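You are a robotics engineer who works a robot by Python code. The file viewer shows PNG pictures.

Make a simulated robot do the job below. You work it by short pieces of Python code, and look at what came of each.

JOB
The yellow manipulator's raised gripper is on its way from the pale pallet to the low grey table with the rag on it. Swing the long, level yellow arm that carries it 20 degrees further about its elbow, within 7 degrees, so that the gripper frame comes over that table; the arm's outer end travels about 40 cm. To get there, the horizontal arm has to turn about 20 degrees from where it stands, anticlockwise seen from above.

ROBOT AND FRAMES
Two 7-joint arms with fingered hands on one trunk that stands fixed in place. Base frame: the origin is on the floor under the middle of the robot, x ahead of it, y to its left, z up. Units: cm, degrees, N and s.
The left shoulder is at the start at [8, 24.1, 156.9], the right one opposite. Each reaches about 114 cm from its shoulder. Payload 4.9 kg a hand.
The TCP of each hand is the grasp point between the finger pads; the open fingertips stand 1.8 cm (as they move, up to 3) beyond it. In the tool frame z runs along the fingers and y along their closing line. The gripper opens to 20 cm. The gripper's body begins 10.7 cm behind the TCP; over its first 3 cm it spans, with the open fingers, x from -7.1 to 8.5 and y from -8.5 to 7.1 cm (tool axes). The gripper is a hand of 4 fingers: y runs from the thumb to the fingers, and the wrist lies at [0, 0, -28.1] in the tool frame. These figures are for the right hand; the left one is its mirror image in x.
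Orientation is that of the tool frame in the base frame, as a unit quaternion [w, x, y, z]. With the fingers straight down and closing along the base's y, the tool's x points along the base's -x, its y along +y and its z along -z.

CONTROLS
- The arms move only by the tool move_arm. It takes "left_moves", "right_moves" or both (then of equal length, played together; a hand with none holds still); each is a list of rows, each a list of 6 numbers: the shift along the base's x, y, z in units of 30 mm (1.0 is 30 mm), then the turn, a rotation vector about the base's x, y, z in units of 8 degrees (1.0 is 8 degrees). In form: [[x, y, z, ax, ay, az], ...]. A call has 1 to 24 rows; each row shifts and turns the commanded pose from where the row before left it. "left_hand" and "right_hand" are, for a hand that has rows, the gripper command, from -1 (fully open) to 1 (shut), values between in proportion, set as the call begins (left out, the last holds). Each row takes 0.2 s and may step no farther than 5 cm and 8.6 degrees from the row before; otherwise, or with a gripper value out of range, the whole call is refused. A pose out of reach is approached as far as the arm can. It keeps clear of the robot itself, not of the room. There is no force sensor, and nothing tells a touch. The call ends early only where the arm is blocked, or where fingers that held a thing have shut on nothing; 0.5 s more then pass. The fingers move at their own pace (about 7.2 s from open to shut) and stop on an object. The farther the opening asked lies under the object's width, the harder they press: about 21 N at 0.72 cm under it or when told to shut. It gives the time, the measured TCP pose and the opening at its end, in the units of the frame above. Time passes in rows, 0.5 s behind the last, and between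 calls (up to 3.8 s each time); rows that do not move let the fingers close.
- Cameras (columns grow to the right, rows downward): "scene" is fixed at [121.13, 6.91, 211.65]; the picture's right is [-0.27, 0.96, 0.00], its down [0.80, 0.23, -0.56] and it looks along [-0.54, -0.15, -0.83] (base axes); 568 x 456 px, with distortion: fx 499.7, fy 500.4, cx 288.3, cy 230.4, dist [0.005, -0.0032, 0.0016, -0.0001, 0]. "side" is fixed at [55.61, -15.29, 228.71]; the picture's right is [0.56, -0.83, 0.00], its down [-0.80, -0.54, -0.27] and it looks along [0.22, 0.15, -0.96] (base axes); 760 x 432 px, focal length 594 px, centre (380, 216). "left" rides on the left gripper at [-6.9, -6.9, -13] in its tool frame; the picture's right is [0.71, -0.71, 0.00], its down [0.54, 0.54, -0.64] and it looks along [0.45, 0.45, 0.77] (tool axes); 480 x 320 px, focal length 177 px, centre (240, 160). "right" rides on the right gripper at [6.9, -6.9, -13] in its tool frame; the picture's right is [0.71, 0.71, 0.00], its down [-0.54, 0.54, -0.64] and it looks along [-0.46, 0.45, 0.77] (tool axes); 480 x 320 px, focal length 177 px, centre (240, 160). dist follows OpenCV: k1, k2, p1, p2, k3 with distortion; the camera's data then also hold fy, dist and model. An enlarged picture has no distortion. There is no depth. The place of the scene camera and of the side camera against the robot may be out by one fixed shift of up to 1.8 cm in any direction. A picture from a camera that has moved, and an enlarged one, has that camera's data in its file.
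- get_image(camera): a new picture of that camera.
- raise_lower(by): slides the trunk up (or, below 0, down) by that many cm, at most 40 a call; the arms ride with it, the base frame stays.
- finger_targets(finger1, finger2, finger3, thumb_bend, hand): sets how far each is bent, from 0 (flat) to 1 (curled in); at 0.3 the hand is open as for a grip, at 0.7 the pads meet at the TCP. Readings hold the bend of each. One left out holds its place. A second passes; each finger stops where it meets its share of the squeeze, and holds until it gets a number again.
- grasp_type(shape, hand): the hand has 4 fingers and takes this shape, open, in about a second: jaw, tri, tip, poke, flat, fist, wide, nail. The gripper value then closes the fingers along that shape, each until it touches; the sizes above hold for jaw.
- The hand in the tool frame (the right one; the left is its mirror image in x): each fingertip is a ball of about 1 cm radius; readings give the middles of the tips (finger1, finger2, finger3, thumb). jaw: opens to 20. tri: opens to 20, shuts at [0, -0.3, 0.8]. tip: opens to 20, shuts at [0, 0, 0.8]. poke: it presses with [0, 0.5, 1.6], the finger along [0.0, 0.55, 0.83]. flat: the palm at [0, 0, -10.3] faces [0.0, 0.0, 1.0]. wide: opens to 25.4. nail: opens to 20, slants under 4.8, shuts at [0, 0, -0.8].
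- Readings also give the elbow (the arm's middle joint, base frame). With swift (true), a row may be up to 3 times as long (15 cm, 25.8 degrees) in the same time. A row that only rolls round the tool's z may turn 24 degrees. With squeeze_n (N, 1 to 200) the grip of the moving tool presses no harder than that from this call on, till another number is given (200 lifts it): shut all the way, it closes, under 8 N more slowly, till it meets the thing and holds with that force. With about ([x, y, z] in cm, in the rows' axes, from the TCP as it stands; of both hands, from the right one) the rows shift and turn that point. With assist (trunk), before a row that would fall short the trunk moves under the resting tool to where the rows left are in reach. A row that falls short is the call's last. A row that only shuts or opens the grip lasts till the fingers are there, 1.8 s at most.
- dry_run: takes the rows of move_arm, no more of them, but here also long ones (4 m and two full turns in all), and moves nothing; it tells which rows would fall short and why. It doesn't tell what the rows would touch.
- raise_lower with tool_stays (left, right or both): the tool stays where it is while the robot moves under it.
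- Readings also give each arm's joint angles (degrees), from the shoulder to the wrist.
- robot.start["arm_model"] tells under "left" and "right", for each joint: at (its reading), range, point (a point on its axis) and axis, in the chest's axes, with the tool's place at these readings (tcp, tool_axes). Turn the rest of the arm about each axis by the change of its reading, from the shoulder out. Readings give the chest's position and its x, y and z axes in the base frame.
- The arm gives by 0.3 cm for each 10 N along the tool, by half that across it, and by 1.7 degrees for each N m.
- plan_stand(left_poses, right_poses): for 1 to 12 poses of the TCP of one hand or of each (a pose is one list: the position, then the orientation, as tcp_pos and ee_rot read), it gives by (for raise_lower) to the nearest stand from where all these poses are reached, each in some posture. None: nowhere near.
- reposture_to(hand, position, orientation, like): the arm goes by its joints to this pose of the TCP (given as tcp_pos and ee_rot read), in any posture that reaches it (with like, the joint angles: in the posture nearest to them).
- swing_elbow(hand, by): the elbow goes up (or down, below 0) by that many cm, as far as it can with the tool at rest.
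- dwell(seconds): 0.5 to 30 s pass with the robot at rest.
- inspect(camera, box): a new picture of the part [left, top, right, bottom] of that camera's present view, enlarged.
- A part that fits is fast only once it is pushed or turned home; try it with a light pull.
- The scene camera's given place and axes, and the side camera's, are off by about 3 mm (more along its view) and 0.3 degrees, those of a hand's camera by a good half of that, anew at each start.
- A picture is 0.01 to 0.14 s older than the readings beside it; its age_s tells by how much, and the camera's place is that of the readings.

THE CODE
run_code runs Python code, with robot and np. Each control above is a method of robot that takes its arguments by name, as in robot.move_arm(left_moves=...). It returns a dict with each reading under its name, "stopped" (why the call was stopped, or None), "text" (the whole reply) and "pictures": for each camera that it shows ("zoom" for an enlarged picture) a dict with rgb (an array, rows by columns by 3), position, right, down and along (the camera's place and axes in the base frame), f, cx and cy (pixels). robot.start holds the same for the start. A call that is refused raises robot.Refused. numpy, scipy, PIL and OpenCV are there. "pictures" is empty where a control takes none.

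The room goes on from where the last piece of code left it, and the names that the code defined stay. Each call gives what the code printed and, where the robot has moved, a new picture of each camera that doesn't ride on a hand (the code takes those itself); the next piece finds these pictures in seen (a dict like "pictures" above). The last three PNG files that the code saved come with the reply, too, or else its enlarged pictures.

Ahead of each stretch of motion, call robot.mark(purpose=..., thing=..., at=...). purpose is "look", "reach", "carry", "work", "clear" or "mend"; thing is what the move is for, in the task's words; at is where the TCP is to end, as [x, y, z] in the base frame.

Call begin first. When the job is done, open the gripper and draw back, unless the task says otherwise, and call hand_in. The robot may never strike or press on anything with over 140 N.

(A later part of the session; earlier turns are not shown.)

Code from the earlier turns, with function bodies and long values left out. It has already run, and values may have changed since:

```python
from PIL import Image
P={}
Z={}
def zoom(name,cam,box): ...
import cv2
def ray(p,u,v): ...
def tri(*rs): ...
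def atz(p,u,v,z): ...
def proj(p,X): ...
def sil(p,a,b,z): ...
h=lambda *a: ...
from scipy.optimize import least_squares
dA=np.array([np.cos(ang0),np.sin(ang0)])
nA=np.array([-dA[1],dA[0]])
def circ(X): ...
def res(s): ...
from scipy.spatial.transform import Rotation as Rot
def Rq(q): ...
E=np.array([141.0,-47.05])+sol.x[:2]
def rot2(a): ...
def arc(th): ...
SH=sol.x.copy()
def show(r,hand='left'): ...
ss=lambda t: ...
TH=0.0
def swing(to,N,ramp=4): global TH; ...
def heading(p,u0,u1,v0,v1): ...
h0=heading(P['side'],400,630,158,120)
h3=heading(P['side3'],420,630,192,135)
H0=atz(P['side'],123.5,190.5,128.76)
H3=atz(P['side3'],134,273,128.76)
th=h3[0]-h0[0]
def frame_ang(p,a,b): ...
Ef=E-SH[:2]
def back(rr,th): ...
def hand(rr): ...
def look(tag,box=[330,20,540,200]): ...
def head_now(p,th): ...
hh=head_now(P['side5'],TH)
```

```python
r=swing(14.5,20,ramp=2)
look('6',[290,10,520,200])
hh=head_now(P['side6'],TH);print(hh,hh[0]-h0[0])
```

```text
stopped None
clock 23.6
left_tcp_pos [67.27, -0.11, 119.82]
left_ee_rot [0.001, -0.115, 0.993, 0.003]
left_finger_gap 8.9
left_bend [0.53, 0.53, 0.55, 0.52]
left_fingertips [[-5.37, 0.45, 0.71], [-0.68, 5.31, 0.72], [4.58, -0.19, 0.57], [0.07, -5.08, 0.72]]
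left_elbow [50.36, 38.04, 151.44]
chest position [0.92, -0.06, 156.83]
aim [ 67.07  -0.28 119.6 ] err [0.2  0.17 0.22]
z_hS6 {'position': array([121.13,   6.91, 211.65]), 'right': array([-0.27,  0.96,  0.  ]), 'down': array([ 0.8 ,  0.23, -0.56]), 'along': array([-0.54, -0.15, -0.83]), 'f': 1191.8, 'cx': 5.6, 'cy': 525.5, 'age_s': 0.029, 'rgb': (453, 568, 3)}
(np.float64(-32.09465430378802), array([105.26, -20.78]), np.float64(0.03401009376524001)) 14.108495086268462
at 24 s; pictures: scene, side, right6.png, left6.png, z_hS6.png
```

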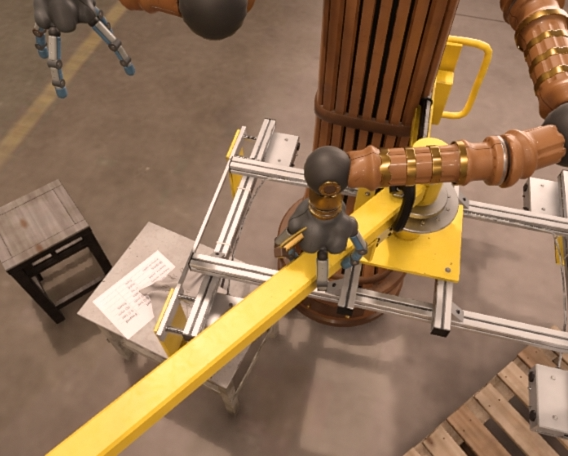

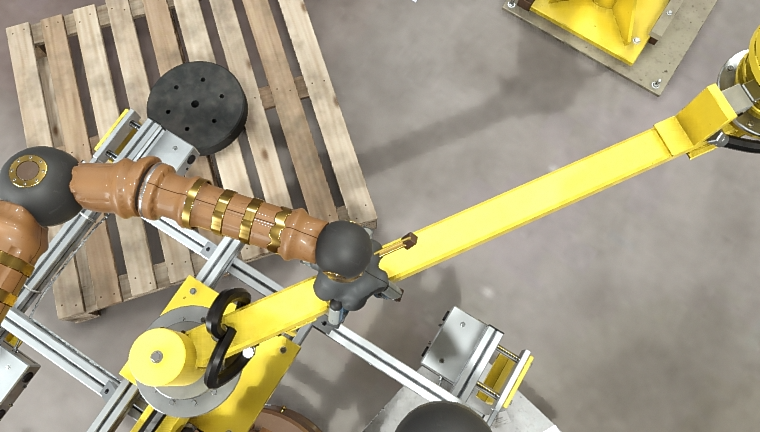

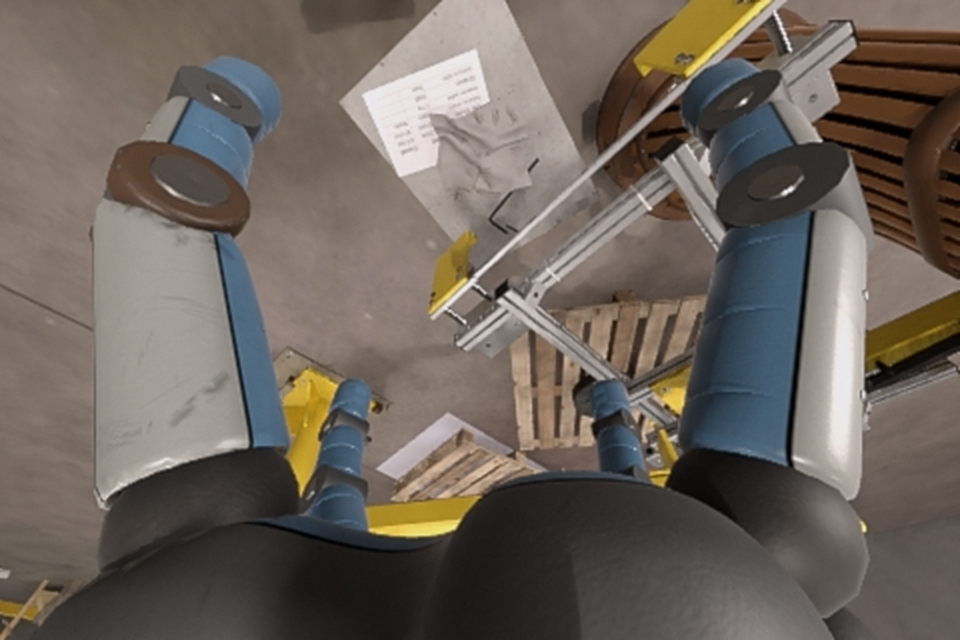

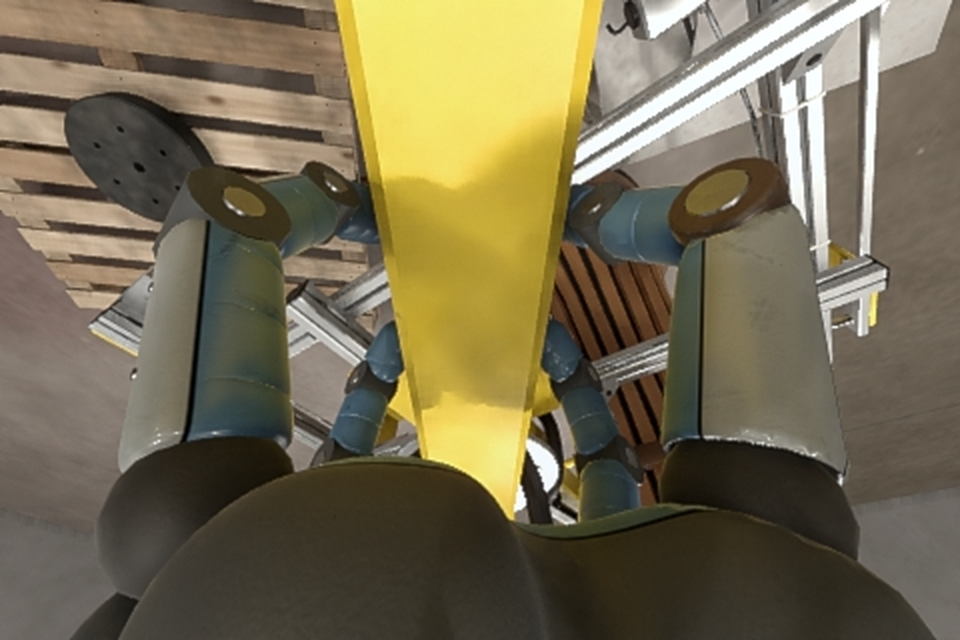

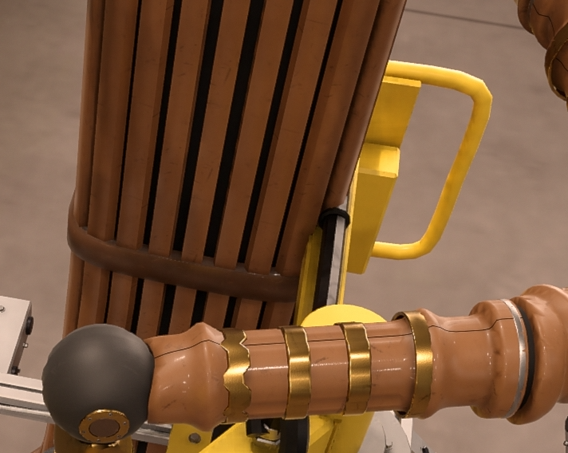

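```python
zoom('z_el6','side',[680,20,760,160])
a=cv2.cvtColor(Z['z_el2']['rgb'],cv2.COLOR_RGB2GRAY);b=cv2.cvtColor(Z['z_el6']['rgb'],cv2.COLOR_RGB2GRAY)
Image.fromarray(np.hstack([Z['z_el2']['rgb'][:,500:],Z['z_el6']['rgb'][:,500:]])).resize((1040,864),Image.LANCZOS).save('z_el6.png')
zoom('z_fS6','scene',[140,100,340,360])
zoom('z_fR6','right',[205,0,440,190])
for n in ['z_fS6','z_fR6']:
    im=Image.fromarray(Z[n]['rgb']); im.resize((im.width*2,im.height*2),Image.LANCZOS).save(n+".png")
H6=atz(P['side6'],156.5,356.5,128.76);print(H6,Ef+rot2(14.11)@(H0[:2]-Ef))
```

```text
z_el6 {'position': array([ 55.61, -15.29, 228.71]), 'right': array([ 0.56, -0.83,  0.  ]), 'down': array([-0.8 , -0.54, -0.27]), 'along': array([ 0.22,  0.15, -0.96]), 'f': 1831.2, 'cx': -412.6, 'cy': 604.8, 'age_s': 0.033, 'rgb': (432, 760, 3)}
z_fS6 {'position': array([121.13,   6.91, 211.65]), 'right': array([-0.27,  0.96,  0.  ]), 'down': array([ 0.8 ,  0.23, -0.56]), 'along': array([-0.54, -0.15, -0.83]), 'f': 872.6, 'cx': 368.2, 'cy': 227.4, 'age_s': 0.029, 'rgb': (453, 568, 3)}
z_fR6 {'position': array([ 33.77, -69.96, 150.36]), 'right': array([-0.71,  0.71,  0.  ]), 'down': array([0.54, 0.54, 0.64]), 'along': array([ 0.45,  0.45, -0.77]), 'f': 298.7, 'cx': 101.1, 'cy': 269.5, 'age_s': 0.039, 'rgb': (320, 480, 3)}
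[ 38.41  17.31 128.76] [38.5  17.43]
at 24 s; pictures: z_el6.png, z_fS6.png, z_fR6.png
```

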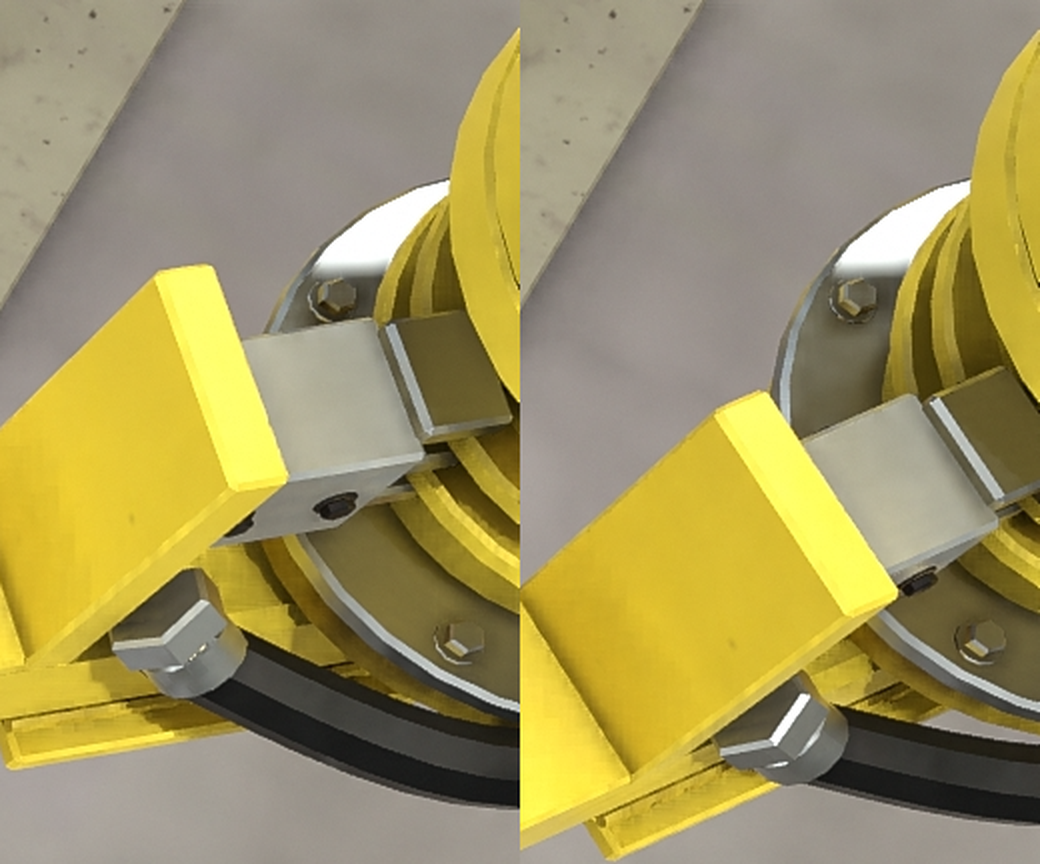

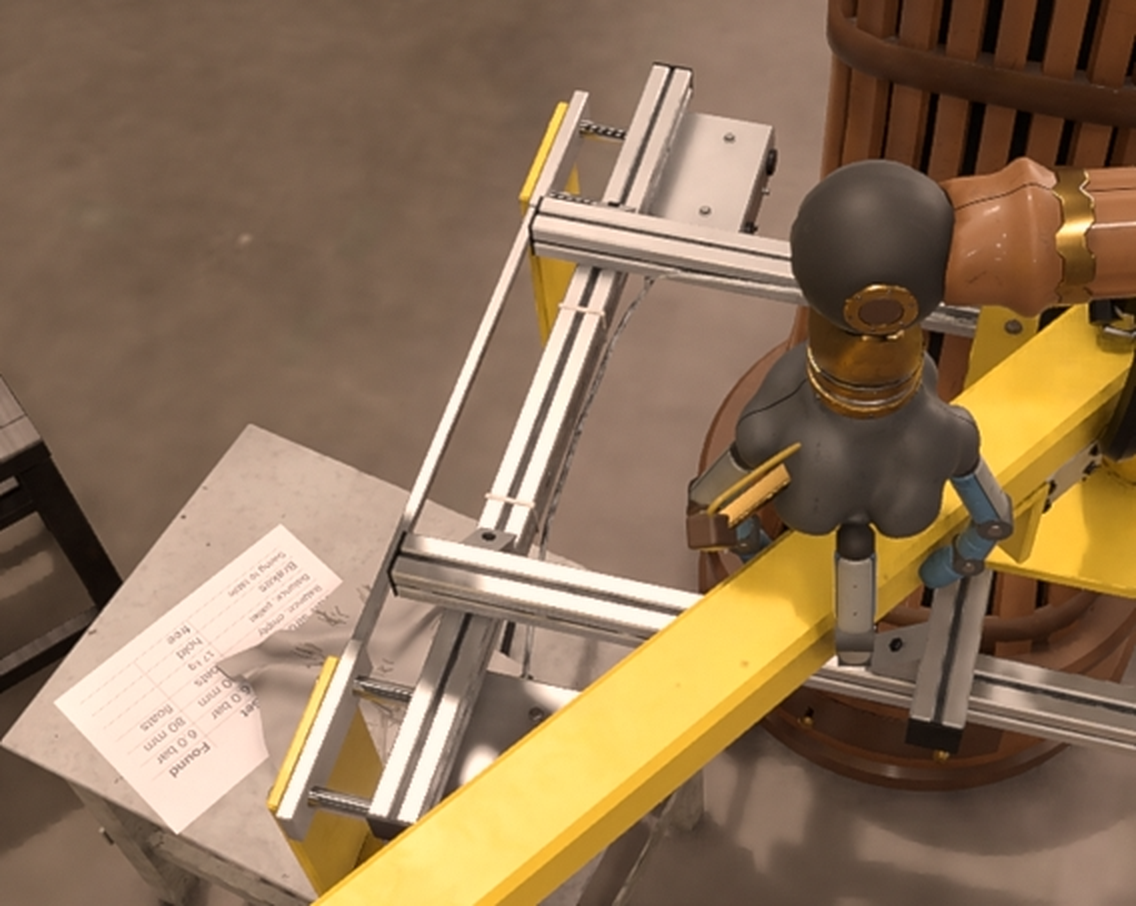

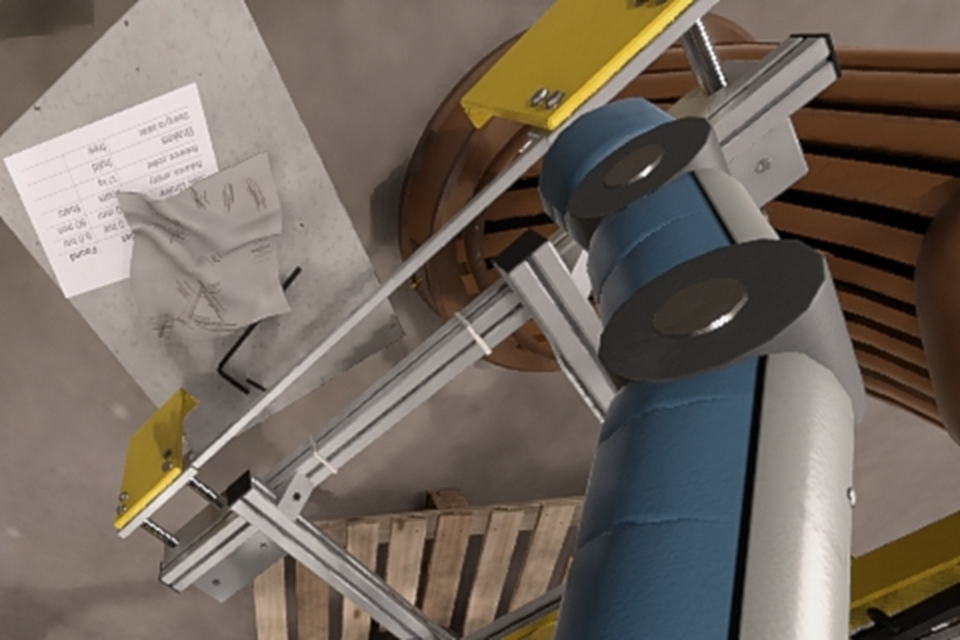

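```python
def fx(p): q=dict(p);q['position']=p['position']+SH;return q
S6=fx(Z['z_fS6']);R6=Z['z_fR6']
t1=tri(ray(S6,*h(582,309)),ray(R6,*h(480,341)));t2=tri(ray(S6,*h(509,499)),ray(R6,*h(326,464)));print(t1,t2)
print('bolt',tri(ray(S6,*h(487,537)),ray(R6,*h(297,497))))
print('blk bolt',tri(ray(S6,*h(729,138)),ray(R6,*h(763,165))))
bc=tri(ray(S6,*h(774,126)),ray(R6,*h(807,171)));print('blk corner',bc)
print('end corner',tri(ray(S6,*h(693,69)),ray(R6,*h(841,73))),tri(ray(S6,*h(654,63)),ray(R6,*h(828,33))))
print('rail',tri(ray(S6,*h(283,818)),ray(R6,*h(126,535))))
zt=(t1[0][2]+t2[0][2])/2
for uv in [(562,305),(602,313),(490,494),(531,503),(654,63),(693,69),(368,815),(414,824)]: print(uv,atz(S6,*h(*uv),zt))
Hn=H6[:2]+SH[:2]
A=atz(S6,*h(673,66),zt);B=atz(S6,*h(391,819),zt);fa=np.degrees(np.arctan2(*(B-A)[1::-1]));print('frame angle',fa,'hub turn',fa-(-6.8+14.11))
M=(t1[0]+t2[0])/2;print('mid',M,rot2(-fa)@(M[:2]-Hn))
blk=rot2(-fa)@(bc[0][:2]-Hn);print(blk)
T=np.array([-12.5,0])
for th in (14.1,15,16,16.7,17.5,20):
    Hh=E+rot2(th-14.11)@(Hn-E)
    out=[]
    for sw in (-8,-12,-15,-18,-20,-22,-25,-30):
        a=-6.8+th+sw; t=rot2(-a)@(T-Hh)
        out.append((sw,round(float(-t[1]-2.5),1),round(float(np.linalg.norm(t-blk)),1),round(float(np.linalg.norm(t-[-27,-12])),1)))
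    print(th,out)
```

```text
(array([ 30.48, -31.87,  88.33]), [0.24, 0.24]) (array([ 51.4 , -31.21,  88.49]), [0.24, 0.24])
bolt (array([ 56.36, -31.07,  90.36]), [0.24, 0.24])
blk bolt (array([  2.94, -26.04,  84.35]), [0.25, 0.25])
blk corner (array([ -0.1 , -22.24,  84.03]), [0.19, 0.19])
end corner (array([ -1.82, -31.15,  87.87]), [0.2, 0.2]) (array([ -1.45, -35.06,  88.09]), [0.27, 0.27])
rail (array([ 80.76, -39.26,  83.82]), [0.54, 0.54])
(562, 305) [ 30.84 -33.82  88.41]
(602, 313) [ 30.74 -30.07  88.41]
(490, 494) [ 51.52 -33.07  88.41]
(531, 503) [ 51.43 -29.48  88.41]
(654, 63) [ -0.78 -34.98  88.41]
(693, 69) [ -1.02 -31.    88.41]
(368, 815) [ 80.6  -31.99  88.41]
(414, 824) [ 80.33 -28.44  88.41]
frame angle 1.9804980003842863 hub turn -5.329501999615713
mid [ 40.94 -31.54  88.41] [  0.76 -49.88]
[-39.93 -39.18]
14.1 [(-8, 16.4, 23.0, 24.7), (-12, 19.9, 19.2, 24.6), (-15, 22.5, 16.4, 24.7), (-18, 25.0, 13.5, 25.0), (-20, 26.6, 11.6, 25.3), (-22, 28.1, 9.8, 25.7), (-25, 30.4, 7.0, 26.3), (-30, 34.1, 2.6, 27.8)]
15 [(-8, 14.0, 24.8, 23.5), (-12, 17.5, 21.1, 23.2), (-15, 20.0, 18.4, 23.1), (-18, 22.5, 15.6, 23.3), (-20, 24.1, 13.8, 23.5), (-22, 25.6, 12.0, 23.8), (-25, 27.9, 9.3, 24.4), (-30, 31.6, 5.1, 25.7)]
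16 [(-8, 11.3, 27.0, 22.3), (-12, 14.7, 23.4, 21.7), (-15, 17.2, 20.7, 21.6), (-18, 19.7, 18.1, 21.6), (-20, 21.3, 16.3, 21.7), (-22, 22.8, 14.5, 21.9), (-25, 25.1, 12.0, 22.4), (-30, 28.8, 7.9, 23.5)]
16.7 [(-8, 9.5, 28.5, 21.6), (-12, 12.8, 25.0, 20.9), (-15, 15.3, 22.4, 20.6), (-18, 17.7, 19.8, 20.5), (-20, 19.3, 18.1, 20.5), (-22, 20.9, 16.4, 20.6), (-25, 23.2, 13.8, 21.0), (-30, 26.8, 9.9, 22.0)]
17.5 [(-8, 7.4, 30.4, 21.0), (-12, 10.7, 27.0, 20.1), (-15, 13.1, 24.4, 19.6), (-18, 15.5, 21.8, 19.4), (-20, 17.1, 20.2, 19.3), (-22, 18.7, 18.5, 19.3), (-25, 20.9, 16.0, 19.6), (-30, 24.6, 12.1, 20.3)]
20 [(-8, 0.8, 36.3, 20.3), (-12, 4.0, 33.1, 18.9), (-15, 6.3, 30.7, 17.9), (-18, 8.7, 28.3, 17.1), (-20, 10.2, 26.8, 16.7), (-22, 11.7, 25.2, 16.4), (-25, 13.9, 22.9, 16.1), (-30, 17.6, 19.1, 16.0)]
at 24 s; pictures: none, as the robot has not moved
```

```python
pr=np.array(r['right_tcp_pos']);print(pr,r['right_ee_rot'],r['right_elbow'],r['right_joint angles'])
GR=np.array([40.9,-31.6,87.1]);YAW=47.0
N=24
pathR=[np.r_[pr[:2]+(GR-pr)[:2]*ss(i/N/0.72),pr[2]+(GR-pr)[2]*ss(i/N),YAW*ss(i/N/0.72)] for i in range(N+1)]
rowsR=[[float(v) for v in [*((b-a)[:3]/3),0,0,(b-a)[3]/8]] for a,b in zip(pathR,pathR[1:])]
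d=robot.dry_run(right_moves=rowsR);print(d)
am=robot.start['arm_model']['right']
def fk(q):
    Rm=np.eye(3);t=np.zeros(3);ax=[];pt=[]
    for i in range(7):
        a=np.array(am['axis'][i]);p=np.array(am['point'][i])
        ax.append(Rm@a);pt.append(Rm@p+t)
        Ri=Rot.from_rotvec(a/np.linalg.norm(a)*np.radians(q[i]-am['at'][i])).as_matrix()
        t=t+Rm@(p-Ri@p);Rm=Rm@Ri
    return Rm@am['tcp']+t,Rm,np.array(ax),np.array(pt)
q=np.array(r['right_joint angles'],float);ch=np.array(r['chest position'])
for i,row in enumerate(rowsR):
    for k in range(10):
        x,Rm,ax,pt=fk(q);J=np.r_[np.cross(ax,x-pt).T,ax.T]
        q+=np.degrees(np.linalg.pinv(J)@np.r_[np.array(row[:3])*3,np.radians(np.array(row[3:])*8)]/10)
    if i%4==3: print(i,x+ch,pt[3]+ch,q)
```

```text
[ 40.59 -63.14 137.36] [-0.001, 0.001, 1.0, 0.0] [51.82, -23.7, 165.44] [-6.2, 100.8, 85.0, 118.7, 78.3, 89.2, -22.9]
{'stopped': None, 'text': 'every row is in reach\nright fingertips at the last pose, as now bent (base frame): [[33.3, -39.5, 86.4], [32.8, -24.1, 86.4], [48.2, -23.6, 86.4], [48.8, -39.1, 86.4]]', 'every row is in reach': '', 'right fingertips at the last pose, as now bent (base frame)': [[33.3, -39.5, 86.4], [32.8, -24.1, 86.4], [48.2, -23.6, 86.4], [48.8, -39.1, 86.4]], 'pictures': {}}
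3 [ 40.06 -59.03 134.38] [ 52.19 -19.48 164.26] [-11.64  98.92  87.94 124.72  81.62  86.7  -29.4 ]
7 [ 40.08 -49.4  125.21] [ 50.63  -9.87 159.59] [-24.18  93.78  98.33 135.1   93.29  81.57 -41.77]
11 [ 40.08 -38.91 113.19] [ 45.46   0.48 152.79] [-38.58  86.61 115.89 138.36 112.12  75.96 -49.8 ]
15 [ 40.08 -32.21 101.06] [ 40.08   5.52 146.13] [-47.2   79.16 130.76 131.23 127.16  69.24 -51.33]
19 [ 40.06 -31.6   91.65] [ 38.81   4.22 140.42] [-46.67  71.98 137.41 121.04 134.2   64.13 -49.93]
23 [ 40.05 -31.6   87.76] [ 38.35   3.25 138.1 ] [-46.09  69.01 139.34 116.33 136.23  61.84 -49.14]
at 24 s; pictures: scene, side
```

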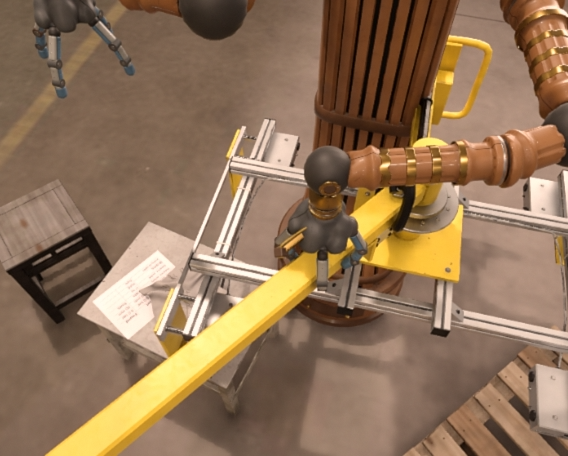

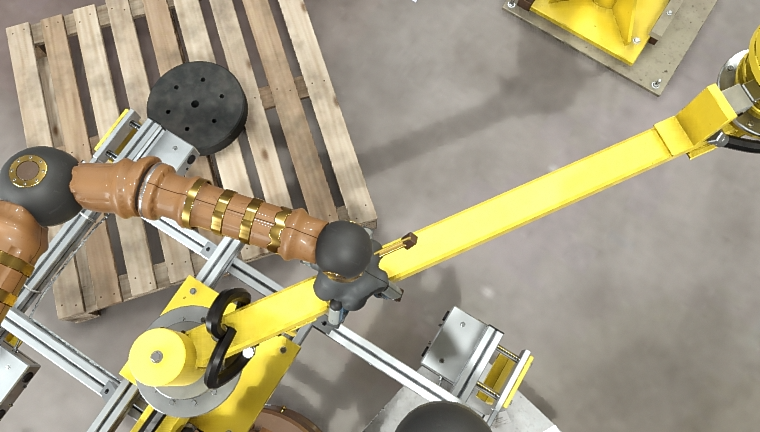

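```python
N=16
PRE=GR+[0,0,16]
pathR=[np.r_[pr[:2]+(PRE-pr)[:2]*ss(i/N/0.92),pr[2]+(PRE-pr)[2]*ss(i/N),YAW*ss(i/N/0.92)] for i in range(N+1)]
rowsR=[[float(v) for v in [*((b-a)[:3]/3),0,0,(b-a)[3]/8]] for a,b in zip(pathR,pathR[1:])]
t=[TH+(14.0-TH)*ss(i/5) for i in range(N+1)]
rowsL=[[float(v) for v in [*((arc(b)-arc(a))/3),0,0,(b-a)/8]] for a,b in zip(t,t[1:])]
robot.mark(purpose="mend",thing="the gripper frame",at=[float(v) for v in GR])
r=robot.move_arm(left_moves=rowsL,right_moves=rowsR,right_hand=-0.1);TH=14.0
show(r);show(r,'right');print(r['right_joint angles'],arc(TH))
for c in ['right','side']: P[c+'7']=robot.get_image(camera=c)['pictures'][c]
im=Image.fromarray(P['right7']['rgb']); im.resize((im.width*2,im.height*2),Image.LANCZOS).save("right7.png")
print(head_now(P['side7'],TH)[0]-h0[0])
```

```text
stopped None
clock 28.0
left_tcp_pos [67.36, 0.17, 119.68]
left_ee_rot [-0.002, -0.108, 0.994, 0.002]
left_finger_gap 8.98
left_bend [0.53, 0.53, 0.55, 0.52]
left_fingertips [[-5.29, 0.49, 0.67], [-0.57, 5.23, 0.75], [4.78, -0.52, 0.62], [0.06, -5.17, 0.65]]
left_elbow [50.52, 38.14, 151.43]
chest position [0.86, -0.07, 156.79]
stopped None
clock 28.0
right_tcp_pos [40.68, -31.51, 103.2]
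right_ee_rot [-0.001, -0.4, 0.916, -0.002]
right_finger_gap 10.95
right_bend [0.48, 0.48, 0.48, 0.48]
right_fingertips [[6.5, 0.02, 0.74], [-0.07, 6.56, 0.77], [-6.4, -0.01, 0.79], [-0.01, -6.53, 0.81]]
right_elbow [39.22, 6.97, 147.03]
chest position [0.86, -0.07, 156.79]
[-49.1, 81.0, 127.9, 133.8, 124.6, 70.6, -51.1] [ 67.48   0.36 119.6 ]
13.943574168587105
at 28 s; pictures: scene, side, right7.png
```

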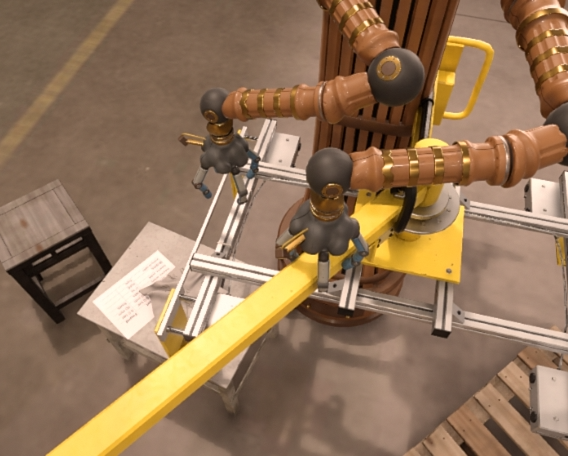

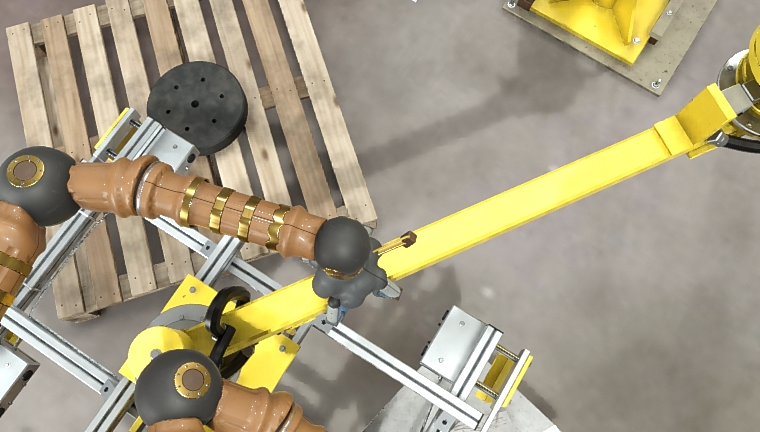

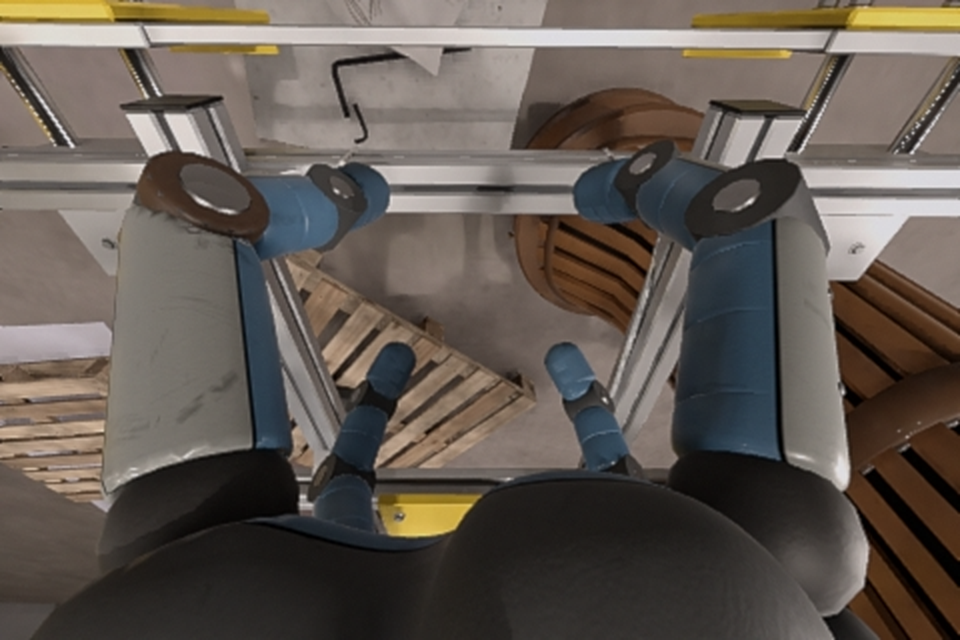

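```python
for z in (87.7,88.2,88.7): print(z,[atz(P['right7'],240,v/2,z) for v in (168,190,214)],atz(P['right7'],240,150/2,z-4))
print(tri(ray(P['right7'],*h(856,248)),ray(R6,*h(763,165))))
TH_END=16.9   # commanded; the arm lags by about 0.15
SW0,SW1=-5.3,-18.5
Hc=E+rot2(13.94-14.11)@(Hn-E)
def plan(GR,N=24):
    out=[]
    for i in range(N+1):
        u=i/N
        th=TH+(TH_END-TH)*ss((u-0.12)/0.88)
        dth=th-TH
        dsw=-4.2*ss(u/0.55)+(SW1-SW0+4.2)*dth/(TH_END-TH)
        Hh=E+rot2(dth)@(Hc-E)
        out.append((th,np.r_[Hh+rot2(dth+dsw)@(GR[:2]-Hc),GR[2]],dth+dsw,Hh,SW0+dsw))
    return out
pl=plan(GR)
q=np.array(r['right_joint angles'],float)
def step(q,dp,dy):
    for k in range(20):
        x,Rm,ax,pt=fk(q);J=np.r_[np.cross(ax,x-pt).T,ax.T]
        q=q+np.degrees(np.linalg.pinv(J)@np.r_[dp,0,0,np.radians(dy)]/20)
    return q,pt[3]+ch+[0.6,0,-0.2]
q,el=step(q,GR-PRE,0);print(el,q)
for i,(a,b) in enumerate(zip(pl,pl[1:])):
    q,el=step(q,b[1]-a[1],b[2]-a[2])
    t=rot2(-(1.8+b[2]))@(T-b[3])
    if i%3==2: print(i,round(b[0],2),b[1],round(b[4],1),'hub',b[3],'elbow',el,'handle',round(-t[1]-2.5,1),'block',round(np.linalg.norm(t-blk),1),q)
```

```text
87.7 [array([ 40.79, -32.84,  87.7 ]), array([ 40.73, -31.15,  87.7 ]), array([ 40.65, -29.14,  87.7 ])] [ 40.8  -33.12  83.7 ]
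88.2 [array([ 40.8 , -32.99,  88.2 ]), array([ 40.74, -31.33,  88.2 ]), array([ 40.66, -29.36,  88.2 ])] [ 40.81 -33.25  84.2 ]
88.7 [array([ 40.81, -33.14,  88.7 ]), array([ 40.74, -31.51,  88.7 ]), array([ 40.67, -29.57,  88.7 ])] [ 40.81 -33.37  84.7 ]
(array([  2.48, -25.5 ,  83.98]), [0.09, 0.09])
[ 38.52   3.76 137.97] [-46.95  68.46 138.97 116.03 136.51  61.93 -48.3 ]
2 14.0 [ 40.42 -31.62  87.1 ] -5.9 hub [38.64 18.59] elbow [ 38.37   3.59 137.47] handle 15.0 block 24.6 [-47.02  68.43 139.4  116.51 137.05  62.04 -48.39]
5 14.17 [ 38.8  -31.96  87.1 ] -7.6 hub [38.45 18.29] elbow [ 38.22   3.51 137.14] handle 16.1 block 23.3 [-47.    68.04 140.63 118.02 138.85  62.71 -48.98]
8 14.59 [ 36.35 -32.68  87.1 ] -10.3 hub [37.98 17.54] elbow [ 38.06   3.18 136.44] handle 17.3 block 21.6 [-46.71  67.12 142.36 120.1  141.56  64.05 -50.07]
11 15.16 [ 33.89 -33.61  87.1 ] -13.0 hub [37.36 16.52] elbow [ 37.93   2.6  135.5 ] handle 18.1 block 20.4 [-46.13  65.87 143.94 121.94 144.19  65.72 -51.3 ]
14 15.77 [ 32.01 -34.62  87.1 ] -15.0 hub [36.7 15.4] elbow [ 37.88   1.86 134.53] handle 18.1 block 20.0 [-45.35  64.5  144.88 123.11 146.07  67.37 -52.44]
17 16.33 [ 30.39 -35.54  87.1 ] -16.7 hub [36.1  14.38] elbow [ 37.83   1.11 133.62] handle 17.9 block 19.8 [-44.55  63.19 145.64 123.98 147.61  68.87 -53.41]
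20 16.74 [ 29.2 -36.2  87.1] -18.0 hub [35.67 13.62] elbow [ 37.79   0.52 132.94] handle 17.8 block 19.7 [-43.93  62.2  146.18 124.55 148.69  69.98 -54.07]
23 16.9 [ 28.75 -36.46  87.1 ] -18.5 hub [35.5  13.33] elbow [ 37.77   0.28 132.66] handle 17.8 block 19.7 [-43.67  61.81 146.38 124.76 149.09  70.4  -54.32]
at 28 s; pictures: none, as the robot has not moved
```

```python
GR2=np.array([40.9,-31.3,86.9])
robot.mark(purpose="mend",thing="the gripper frame",at=[float(v) for v in GR2])
r=robot.swing_elbow(hand='right',by=7);show(r,'right')
if r['right_elbow'][2]>150:
    N=9
    pp=[np.r_[PRE[:2]+(GR2-PRE)[:2]*ss(i/N/0.6),PRE[2]+(GR2-PRE)[2]*ss(i/N)] for i in range(N+1)]
    r=robot.move_arm(right_moves=[[float(v) for v in (b-a)/3]+[0,0,0] for a,b in zip(pp,pp[1:])]);show(r,'right')
    if r['stopped'] is None and np.linalg.norm(np.array(r['right_tcp_pos'])-GR2)<0.9:
        r=robot.move_arm(right_moves=[[0,0,0,0,0,0]],right_hand=1);show(r,'right')
show(r);print(r['right_joint angles'])
P['right8']=robot.get_image(camera='right')['pictures']['right']
im=Image.fromarray(P['right8']['rgb']); im.resize((im.width*2,im.height*2),Image.LANCZOS).save("right8.png")
```

```text
stopped None
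clock 29.3
right_tcp_pos [40.67, -31.49, 103.21]
right_ee_rot [-0.001, -0.4, 0.916, -0.002]
right_finger_gap 10.95
right_bend [0.48, 0.48, 0.48, 0.48]
right_fingertips [[6.5, 0.02, 0.74], [-0.07, 6.56, 0.77], [-6.4, -0.01, 0.79], [-0.01, -6.53, 0.81]]
right_elbow [44.12, 2.54, 154.4]
chest position [0.9, -0.05, 157.04]
stopped None
clock 31.6
right_tcp_pos [40.85, -31.28, 87.01]
right_ee_rot [-0.002, -0.4, 0.916, -0.001]
right_finger_gap 10.95
right_bend [0.48, 0.48, 0.48, 0.48]
right_fingertips [[6.5, 0.02, 0.74], [-0.07, 6.56, 0.77], [-6.4, -0.01, 0.79], [-0.01, -6.53, 0.81]]
right_elbow [41.63, 1.28, 141.12]
chest position [0.81, -0.07, 156.79]
stopped None
clock 34.3
right_tcp_pos [40.81, -31.28, 86.72]
right_ee_rot [-0.002, -0.399, 0.917, -0.001]
right_finger_gap 5.67
right_bend [0.63, 0.61, 0.61, 0.59]
right_fingertips [[3.01, -0.48, 0.49], [-0.58, 3.49, 0.58], [-3.49, 0.53, 0.47], [0.01, -3.5, 0.71]]
right_elbow [41.63, 1.28, 141.12]
chest position [0.84, -0.09, 156.78]
stopped None
clock 34.3
left_tcp_pos [67.38, 0.21, 119.68]
left_ee_rot [-0.002, -0.108, 0.994, 0.002]
left_finger_gap 8.98
left_bend [0.53, 0.53, 0.55, 0.52]
left_fingertips [[-5.29, 0.49, 0.67], [-0.57, 5.23, 0.75], [4.78, -0.52, 0.62], [0.06, -5.17, 0.65]]
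left_elbow [50.37, 38.04, 151.79]
chest position [0.84, -0.09, 156.78]
[-40.6, 73.4, 142.5, 115.3, 135.3, 55.3, -54.6]
at 34 s; pictures: scene, side, right8.png
```

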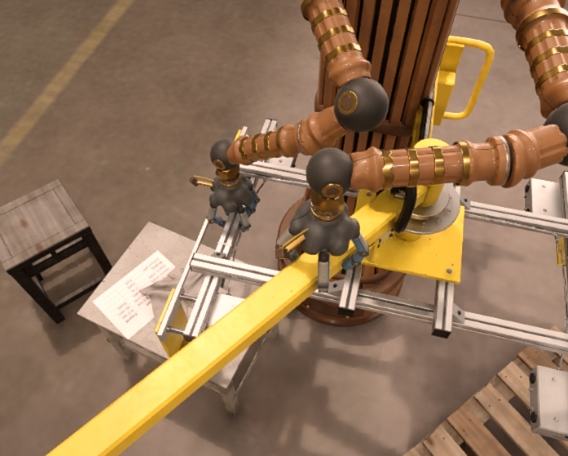

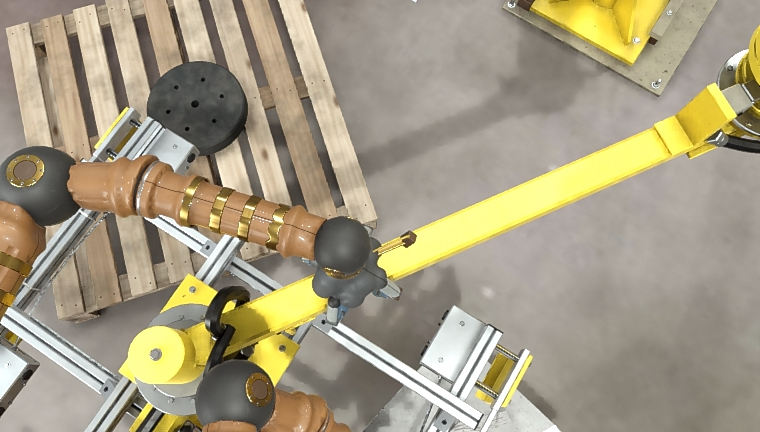

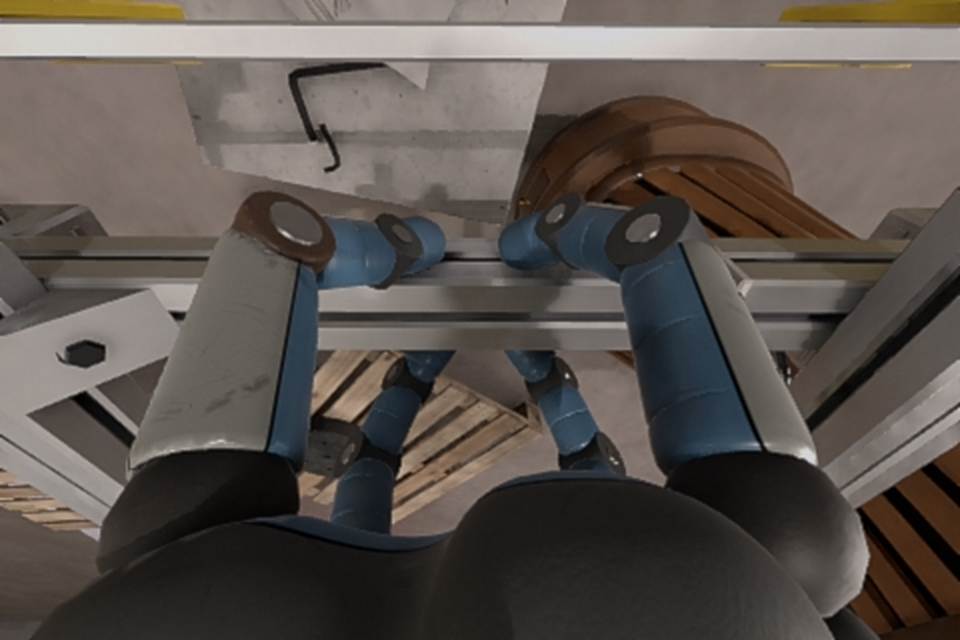

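```python
pl=plan(GR2)
rowsL=[[float(v) for v in [*((arc(b[0])-arc(a[0]))/3),0,0,(b[0]-a[0])/8]] for a,b in zip(pl,pl[1:])]
rowsR=[[float(v) for v in [*((b[1]-a[1])/3),0,0,(b[2]-a[2])/8]] for a,b in zip(pl,pl[1:])]
print(robot.dry_run(left_moves=rowsL,right_moves=rowsR)['text'])
def steplim(q,dp,dy,lim):
    for k in range(20):
        x,Rm,ax,pt=fk(q);J=np.r_[np.cross(ax,x-pt).T,ax.T]
        e=np.r_[dp,0,0,np.radians(dy)]/20
        dq=np.degrees(np.linalg.pinv(J)@e)
        if q[2]+dq[2]>lim: J[:,2]=0;dq=np.degrees(np.linalg.pinv(J)@e)
        q=q+dq
    return q,pt[3]+ch+[0.6,0,-0.2]
for lim in (142.5,147):
    q=np.array(r['right_joint angles'],float)
    for i,(a,b) in enumerate(zip(pl,pl[1:])):
        q,el=steplim(q,b[1]-a[1],b[2]-a[2],lim)
        if i%6==5 or i==0: print(lim,i,el,q)
zoom('z_hose','side',[120,270,300,400])
zoom('z_hoseS','scene',[360,130,470,250])
```

```text
every row is in reach
left fingertips at the last pose, as now bent (base frame): [[70.2, -1.5, 119.1], [64.3, 1.7, 119.1], [60.7, -5.2, 119.2], [66.6, -8.4, 119.1]]
right fingertips at the last pose, as now bent (base frame): [[26.5, -38.3, 86.5], [27.0, -33.0, 86.4], [31.1, -33.6, 86.5], [30.7, -38.9, 86.3]]
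142.5 0 [ 42.23   1.24 140.88] [-40.68  73.33 142.5  115.36 135.38  55.39 -54.53]
142.5 5 [ 40.61   2.18 139.16] [-43.18  70.93 142.5  117.3  138.07  58.6  -52.49]
142.5 11 [ 34.89   3.99 133.43] [-51.08  62.68 142.5  121.25 144.72  68.27 -45.38]
142.5 17 [ 53.45 -25.73 152.79] [ -1.22  88.89 142.14 123.19 131.85  47.61 -92.06]
142.5 23 [ 53.32 -26.99 152.04] [  0.33  87.91 141.53 123.75 132.42  49.15 -92.99]
147 0 [ 42.27   1.21 140.92] [-40.61  73.39 142.54 115.36 135.38  55.32 -54.62]
147 5 [ 42.09   1.15 140.42] [-40.6   72.77 143.81 117.3  137.87  56.4  -55.38]
147 11 [ 41.79   0.2  138.48] [-39.66  70.21 146.29 121.25 143.42  60.13 -57.78]
147 17 [ 40.96  -0.76 135.91] [-39.33  66.58 147.   123.33 146.81  64.56 -58.41]
147 23 [ 39.61  -0.7  134.02] [-40.66  63.85 147.   124.12 148.46  67.59 -56.92]
z_hose {'position': array([ 55.61, -15.29, 228.71]), 'right': array([ 0.56, -0.83,  0.  ]), 'down': array([-0.8 , -0.54, -0.27]), 'along': array([ 0.22,  0.15, -0.96]), 'f': 1972.1, 'cx': 944.9, 'cy': -179.4, 'age_s': 0.034, 'rgb': (432, 760, 3)}
z_hoseS {'position': array([121.13,   6.91, 211.65]), 'right': array([-0.27,  0.96,  0.  ]), 'down': array([ 0.8 ,  0.23, -0.56]), 'along': array([-0.54, -0.15, -0.83]), 'f': 1887.4, 'cx': -194.6, 'cy': 379.2, 'age_s': 0.03, 'rgb': (453, 568, 3)}
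at 34 s; pictures: scene, side, z_hose.png, z_hoseS.png
```

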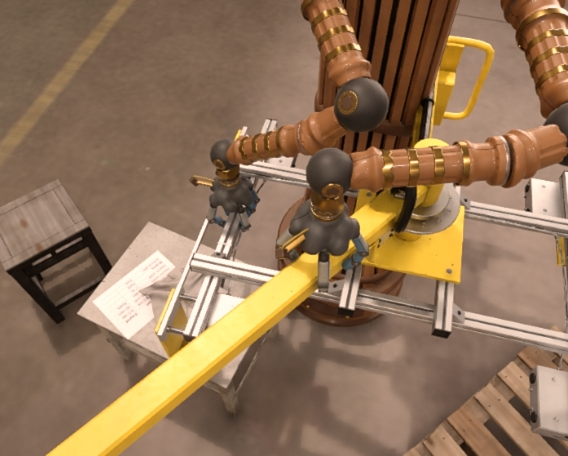

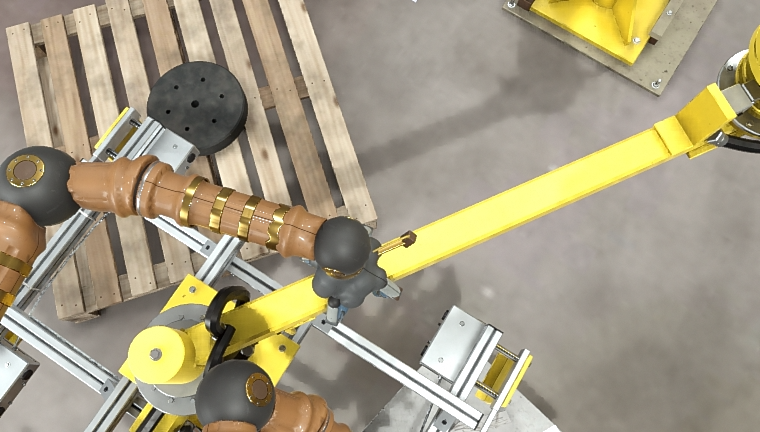

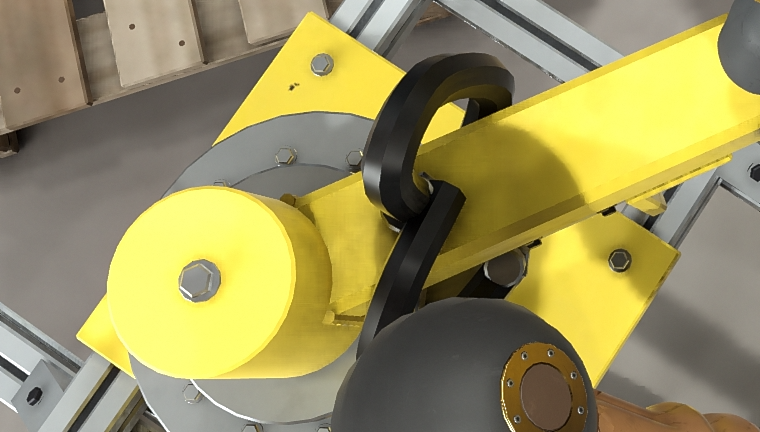

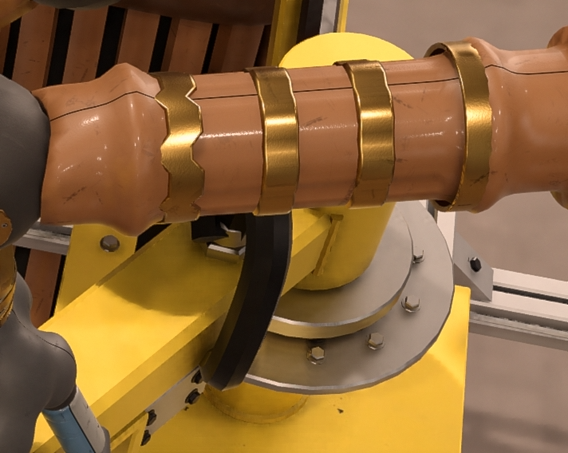

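```python
q0=np.array(r['right_joint angles'],float);q=q0.copy();prev=None;QS=[]
for k in range(161):
    x,Rm,ax,pt=fk(q);J=np.r_[np.cross(ax,x-pt).T,ax.T]
    n=np.linalg.svd(J)[2][-1]
    n*=np.sign(n[0]) if prev is None else np.sign(n@prev);prev=n
    if k%16==0: print(k,pt[3]+ch,q);QS.append(q.copy())
    q=q+0.5*n
for up in (8,14):
    q,el=step(q0.copy(),np.array([0,0,-up]),0);print('up',up,el+[0,0,up],q)
    for lim in (144,147):
        qq=q.copy()
        for i,(a,b) in enumerate(zip(pl,pl[1:])):
            qq,el=steplim(qq,b[1]-a[1],b[2]-a[2],lim)
            if i%12==11: print('   ',lim,i,el+[0,0,up],qq)
for qs in QS[5:9]:
    qq=qs.copy()
    for i,(a,b) in enumerate(zip(pl,pl[1:])):
        qq,el=steplim(qq,b[1]-a[1],b[2]-a[2],144)
    print(qs,'->',el,qq)
```

```text
0 [ 41.68   1.21 141.13] [-40.6  73.4 142.5 115.3 135.3  55.3 -54.6]
16 [ 43.86  -0.66 143.15] [-36.58  76.26 144.88 115.3  135.12  51.66 -59.15]
32 [ 45.81  -2.77 145.03] [-32.57  78.89 147.38 115.3  135.3   48.09 -63.84]
48 [ 47.51  -5.08 146.76] [-28.59  81.29 149.96 115.3  135.89  44.65 -68.69]
64 [ 48.96  -7.52 148.31] [-24.68  83.42 152.6  115.3  136.91  41.37 -73.72]
80 [ 50.15 -10.02 149.67] [-20.85  85.29 155.24 115.3  138.38  38.3  -78.95]
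96 [ 51.09 -12.53 150.85] [-17.17  86.89 157.85 115.3  140.31  35.49 -84.37]
112 [ 51.81 -14.99 151.83] [-13.65  88.24 160.38 115.3  142.68  32.97 -89.97]
128 [ 52.33 -17.36 152.64] [-10.32  89.35 162.81 115.3  145.46  30.76 -95.72]
144 [ 52.67 -19.61 153.3 ] [  -7.19   90.25  165.12  115.3   148.61   28.85 -101.6 ]
160 [ 52.88 -21.74 153.83] [  -4.26   90.97  167.31  115.3   152.06   27.25 -107.56]
up 8 [ 41.14  -1.   143.93] [-38.95  66.19 145.37 104.   138.14  50.48 -52.7 ]
    144 11 [ 33.06   1.83 137.3 ] [-50.95  56.45 145.37 109.7  148.01  62.32 -42.44]
    144 23 [ 51.78 -26.37 152.06] [ -0.18  77.73 145.37 112.37 137.49  46.93 -88.43]
    147 11 [ 36.59   0.35 139.37] [-45.03  59.82 146.98 109.7  147.    58.82 -48.73]
    147 23 [ 36.94  -2.35 137.37] [-41.47  56.7  147.   112.42 150.24  63.53 -51.69]
up 14 [ 40.04  -3.09 146.32] [-37.29  60.63 146.76  94.39 139.09  46.19 -50.77]
    144 11 [ 32.06  -0.43 140.51] [-49.71  51.88 146.76 100.07 149.42  57.   -40.8 ]
    144 23 [ 29.87  -1.65 138.07] [-51.26  47.58 146.76 102.8  153.69  62.69 -39.14]
    147 11 [ 32.6   -0.62 140.79] [-48.74  52.38 147.   100.07 149.22  56.5  -41.81]
    147 23 [ 25.41  -0.92 136.05] [-57.57  44.44 147.   102.77 155.74  64.99 -33.73]
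[-20.85  85.29 155.24 115.3  138.38  38.3  -78.95] -> [ 50.34 -14.05 143.13] [-15.99  76.94 155.24 124.13 149.66  52.58 -85.08]
[-17.17  86.89 157.85 115.3  140.31  35.49 -84.37] -> [ 51.64 -18.02 144.91] [-10.21  79.4  157.85 124.13 151.33  49.32 -92.46]
[-13.65  88.24 160.38 115.3  142.68  32.97 -89.97] -> [ 52.38 -21.76 146.35] [ -4.96  81.38 160.38 124.13 153.39  46.56 -99.54]
[-10.32  89.35 162.81 115.3  145.46  30.76 -95.72] -> [ 52.69 -25.25 147.51] [  -0.16   82.97  162.81  124.13  155.74   44.25 -106.34]
at 34 s; pictures: none, as the robot has not moved
```

```python
x0,R0,_,_=fk(q0)
def ik(dp,dy,j3,up,qi):
    Rt=Rot.from_euler('z',dy,degrees=True).as_matrix()@R0;xt=x0+dp-[0,0,up]
    def f(v):
        q=np.r_[v[:2],j3,v[2:]];x,Rm,_,_=fk(q)
        return np.r_[x-xt,30*Rot.from_matrix(Rm@Rt.T).as_rotvec()]
    s=least_squares(f,np.r_[qi[:2],qi[3:]]);q=np.r_[s.x[:2],j3,s.x[2:]];_,_,_,pt=fk(q)
    return q,pt+ch+[0,0,up],s.cost
def obst(th,Hh):
    d=rot2(th)@dA;n=rot2(th)@nA;O=[]
    for a in np.radians(np.arange(0,360,15)):
        for z in (128.3,124,120): O.append([*(Hh+4.8*np.array([np.cos(a),np.sin(a)])),z])
    for s in np.arange(5,40,2): O.append([*(Hh+d*s-3.3*n),122])
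    for s,k,z in [(9,1,128),(7,3.5,128),(6,6,126),(7,7.5,122),(9,7.5,118)]: O.append([*(Hh+d*s-k*n),z])
    return np.array(O)
def clear(pt,O):
    S=np.r_[[pt[1]+(pt[3]-pt[1])*u for u in np.linspace(0,1,15)],[pt[3]+(pt[5]-pt[3])*u for u in np.linspace(0,1,15)]]
    return np.linalg.norm(S[:,None]-O[None],axis=2).min()-6
for up in (0,5,10,15):
    for i in (12,24):
        s=pl[i];qi=q0.copy()
        for j3 in (147,146,145,144,143,142):
            q,pt,c=ik(s[1]-GR2,s[2],j3,up,qi);qi=q
            print(up,i,j3,pt[3],round(clear(pt,obst(s[0],s[3])),1),'' if c<1e-3 else 'none')
```

```text
0 12 147 [ 42.16  -0.61 139.43] 9.5 
0 12 146 [ 40.77   0.5  138.34] 8.0 
0 12 145 [ 39.2    1.58 137.14] 6.6 
0 12 144 [ 37.42   2.6  135.83] 5.5 
0 12 143 [ 35.36   3.57 134.36] 4.3 
0 12 142 [ 32.88   4.44 132.66] 3.2 
0 24 147 [ 39.    -0.71 134.21] 3.8 
0 24 146 [ 35.87   1.08 132.16] 1.6 
0 24 145 [ 29.56   3.24 128.47] 0.9 
0 24 144 [ 27.52   3.36 127.15] 2.1 none
0 24 143 [ 27.44   3.12 126.87] 2.4 none
0 24 142 [ 27.36   2.86 126.59] 2.7 none
5 12 147 [ 38.31   0.27 139.3 ] 9.2 
5 12 146 [ 36.5    1.29 138.11] 8.2 
5 12 145 [ 34.39   2.25 136.78] 6.9 
5 12 144 [ 31.85   3.12 135.22] 6.0 
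5 12 143 [ 28.5    3.82 133.26] 5.8 
5 12 142 [ 21.14   3.8  129.23] 9.9 
5 24 147 [ 27.31   2.28 131.05] 3.4 
5 24 146 [ 26.67   2.13 130.53] 3.8 none
5 24 145 [ 26.59   1.87 130.27] 4.0 none
5 24 144 [ 26.5   1.6 130. ] 4.2 none
5 24 143 [ 26.4    1.32 129.72] 4.4 none
5 24 142 [ 26.29   1.03 129.43] 4.7 none
10 12 147 [ 34.62   0.13 139.95] 10.6 
10 12 146 [ 32.4    1.02 138.69] 9.5 
10 12 145 [ 29.66   1.79 137.21] 8.8 
10 12 144 [ 25.75   2.34 135.19] 9.2 
10 12 143 [ 20.44   1.98 132.49] 12.0 none
10 12 142 [ 20.38   1.64 132.22] 12.2 none
10 24 147 [ 25.65   0.49 133.67] 6.6 none
10 24 146 [ 25.56   0.21 133.42] 6.8 none
10 24 145 [ 25.45  -0.08 133.16] 7.0 none
10 24 144 [ 25.34  -0.38 132.89] 7.1 none
10 24 143 [ 25.23  -0.69 132.61] 7.3 none
10 24 142 [ 25.1   -1.02 132.33] 7.6 none
15 12 147 [ 31.75  -1.06 141.45] 13.0 
15 12 146 [ 29.3   -0.33 140.24] 12.3 
15 12 145 [ 26.08   0.22 138.7 ] 12.3 
15 12 144 [ 19.67  -0.   135.82] 14.8 none
15 12 143 [ 19.61  -0.35 135.57] 15.0 none
15 12 142 [ 19.54  -0.71 135.31] 15.2 none
15 24 147 [ 24.42  -1.62 136.61] 10.2 none
15 24 146 [ 24.31  -1.92 136.37] 10.3 none
15 24 145 [ 24.19  -2.24 136.12] 10.5 none
15 24 144 [ 24.06  -2.57 135.86] 10.6 none
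15 24 143 [ 23.92  -2.92 135.59] 10.8 none
15 24 142 [ 23.78  -3.27 135.32] 11.1 none
at 34 s; pictures: none, as the robot has not moved
```

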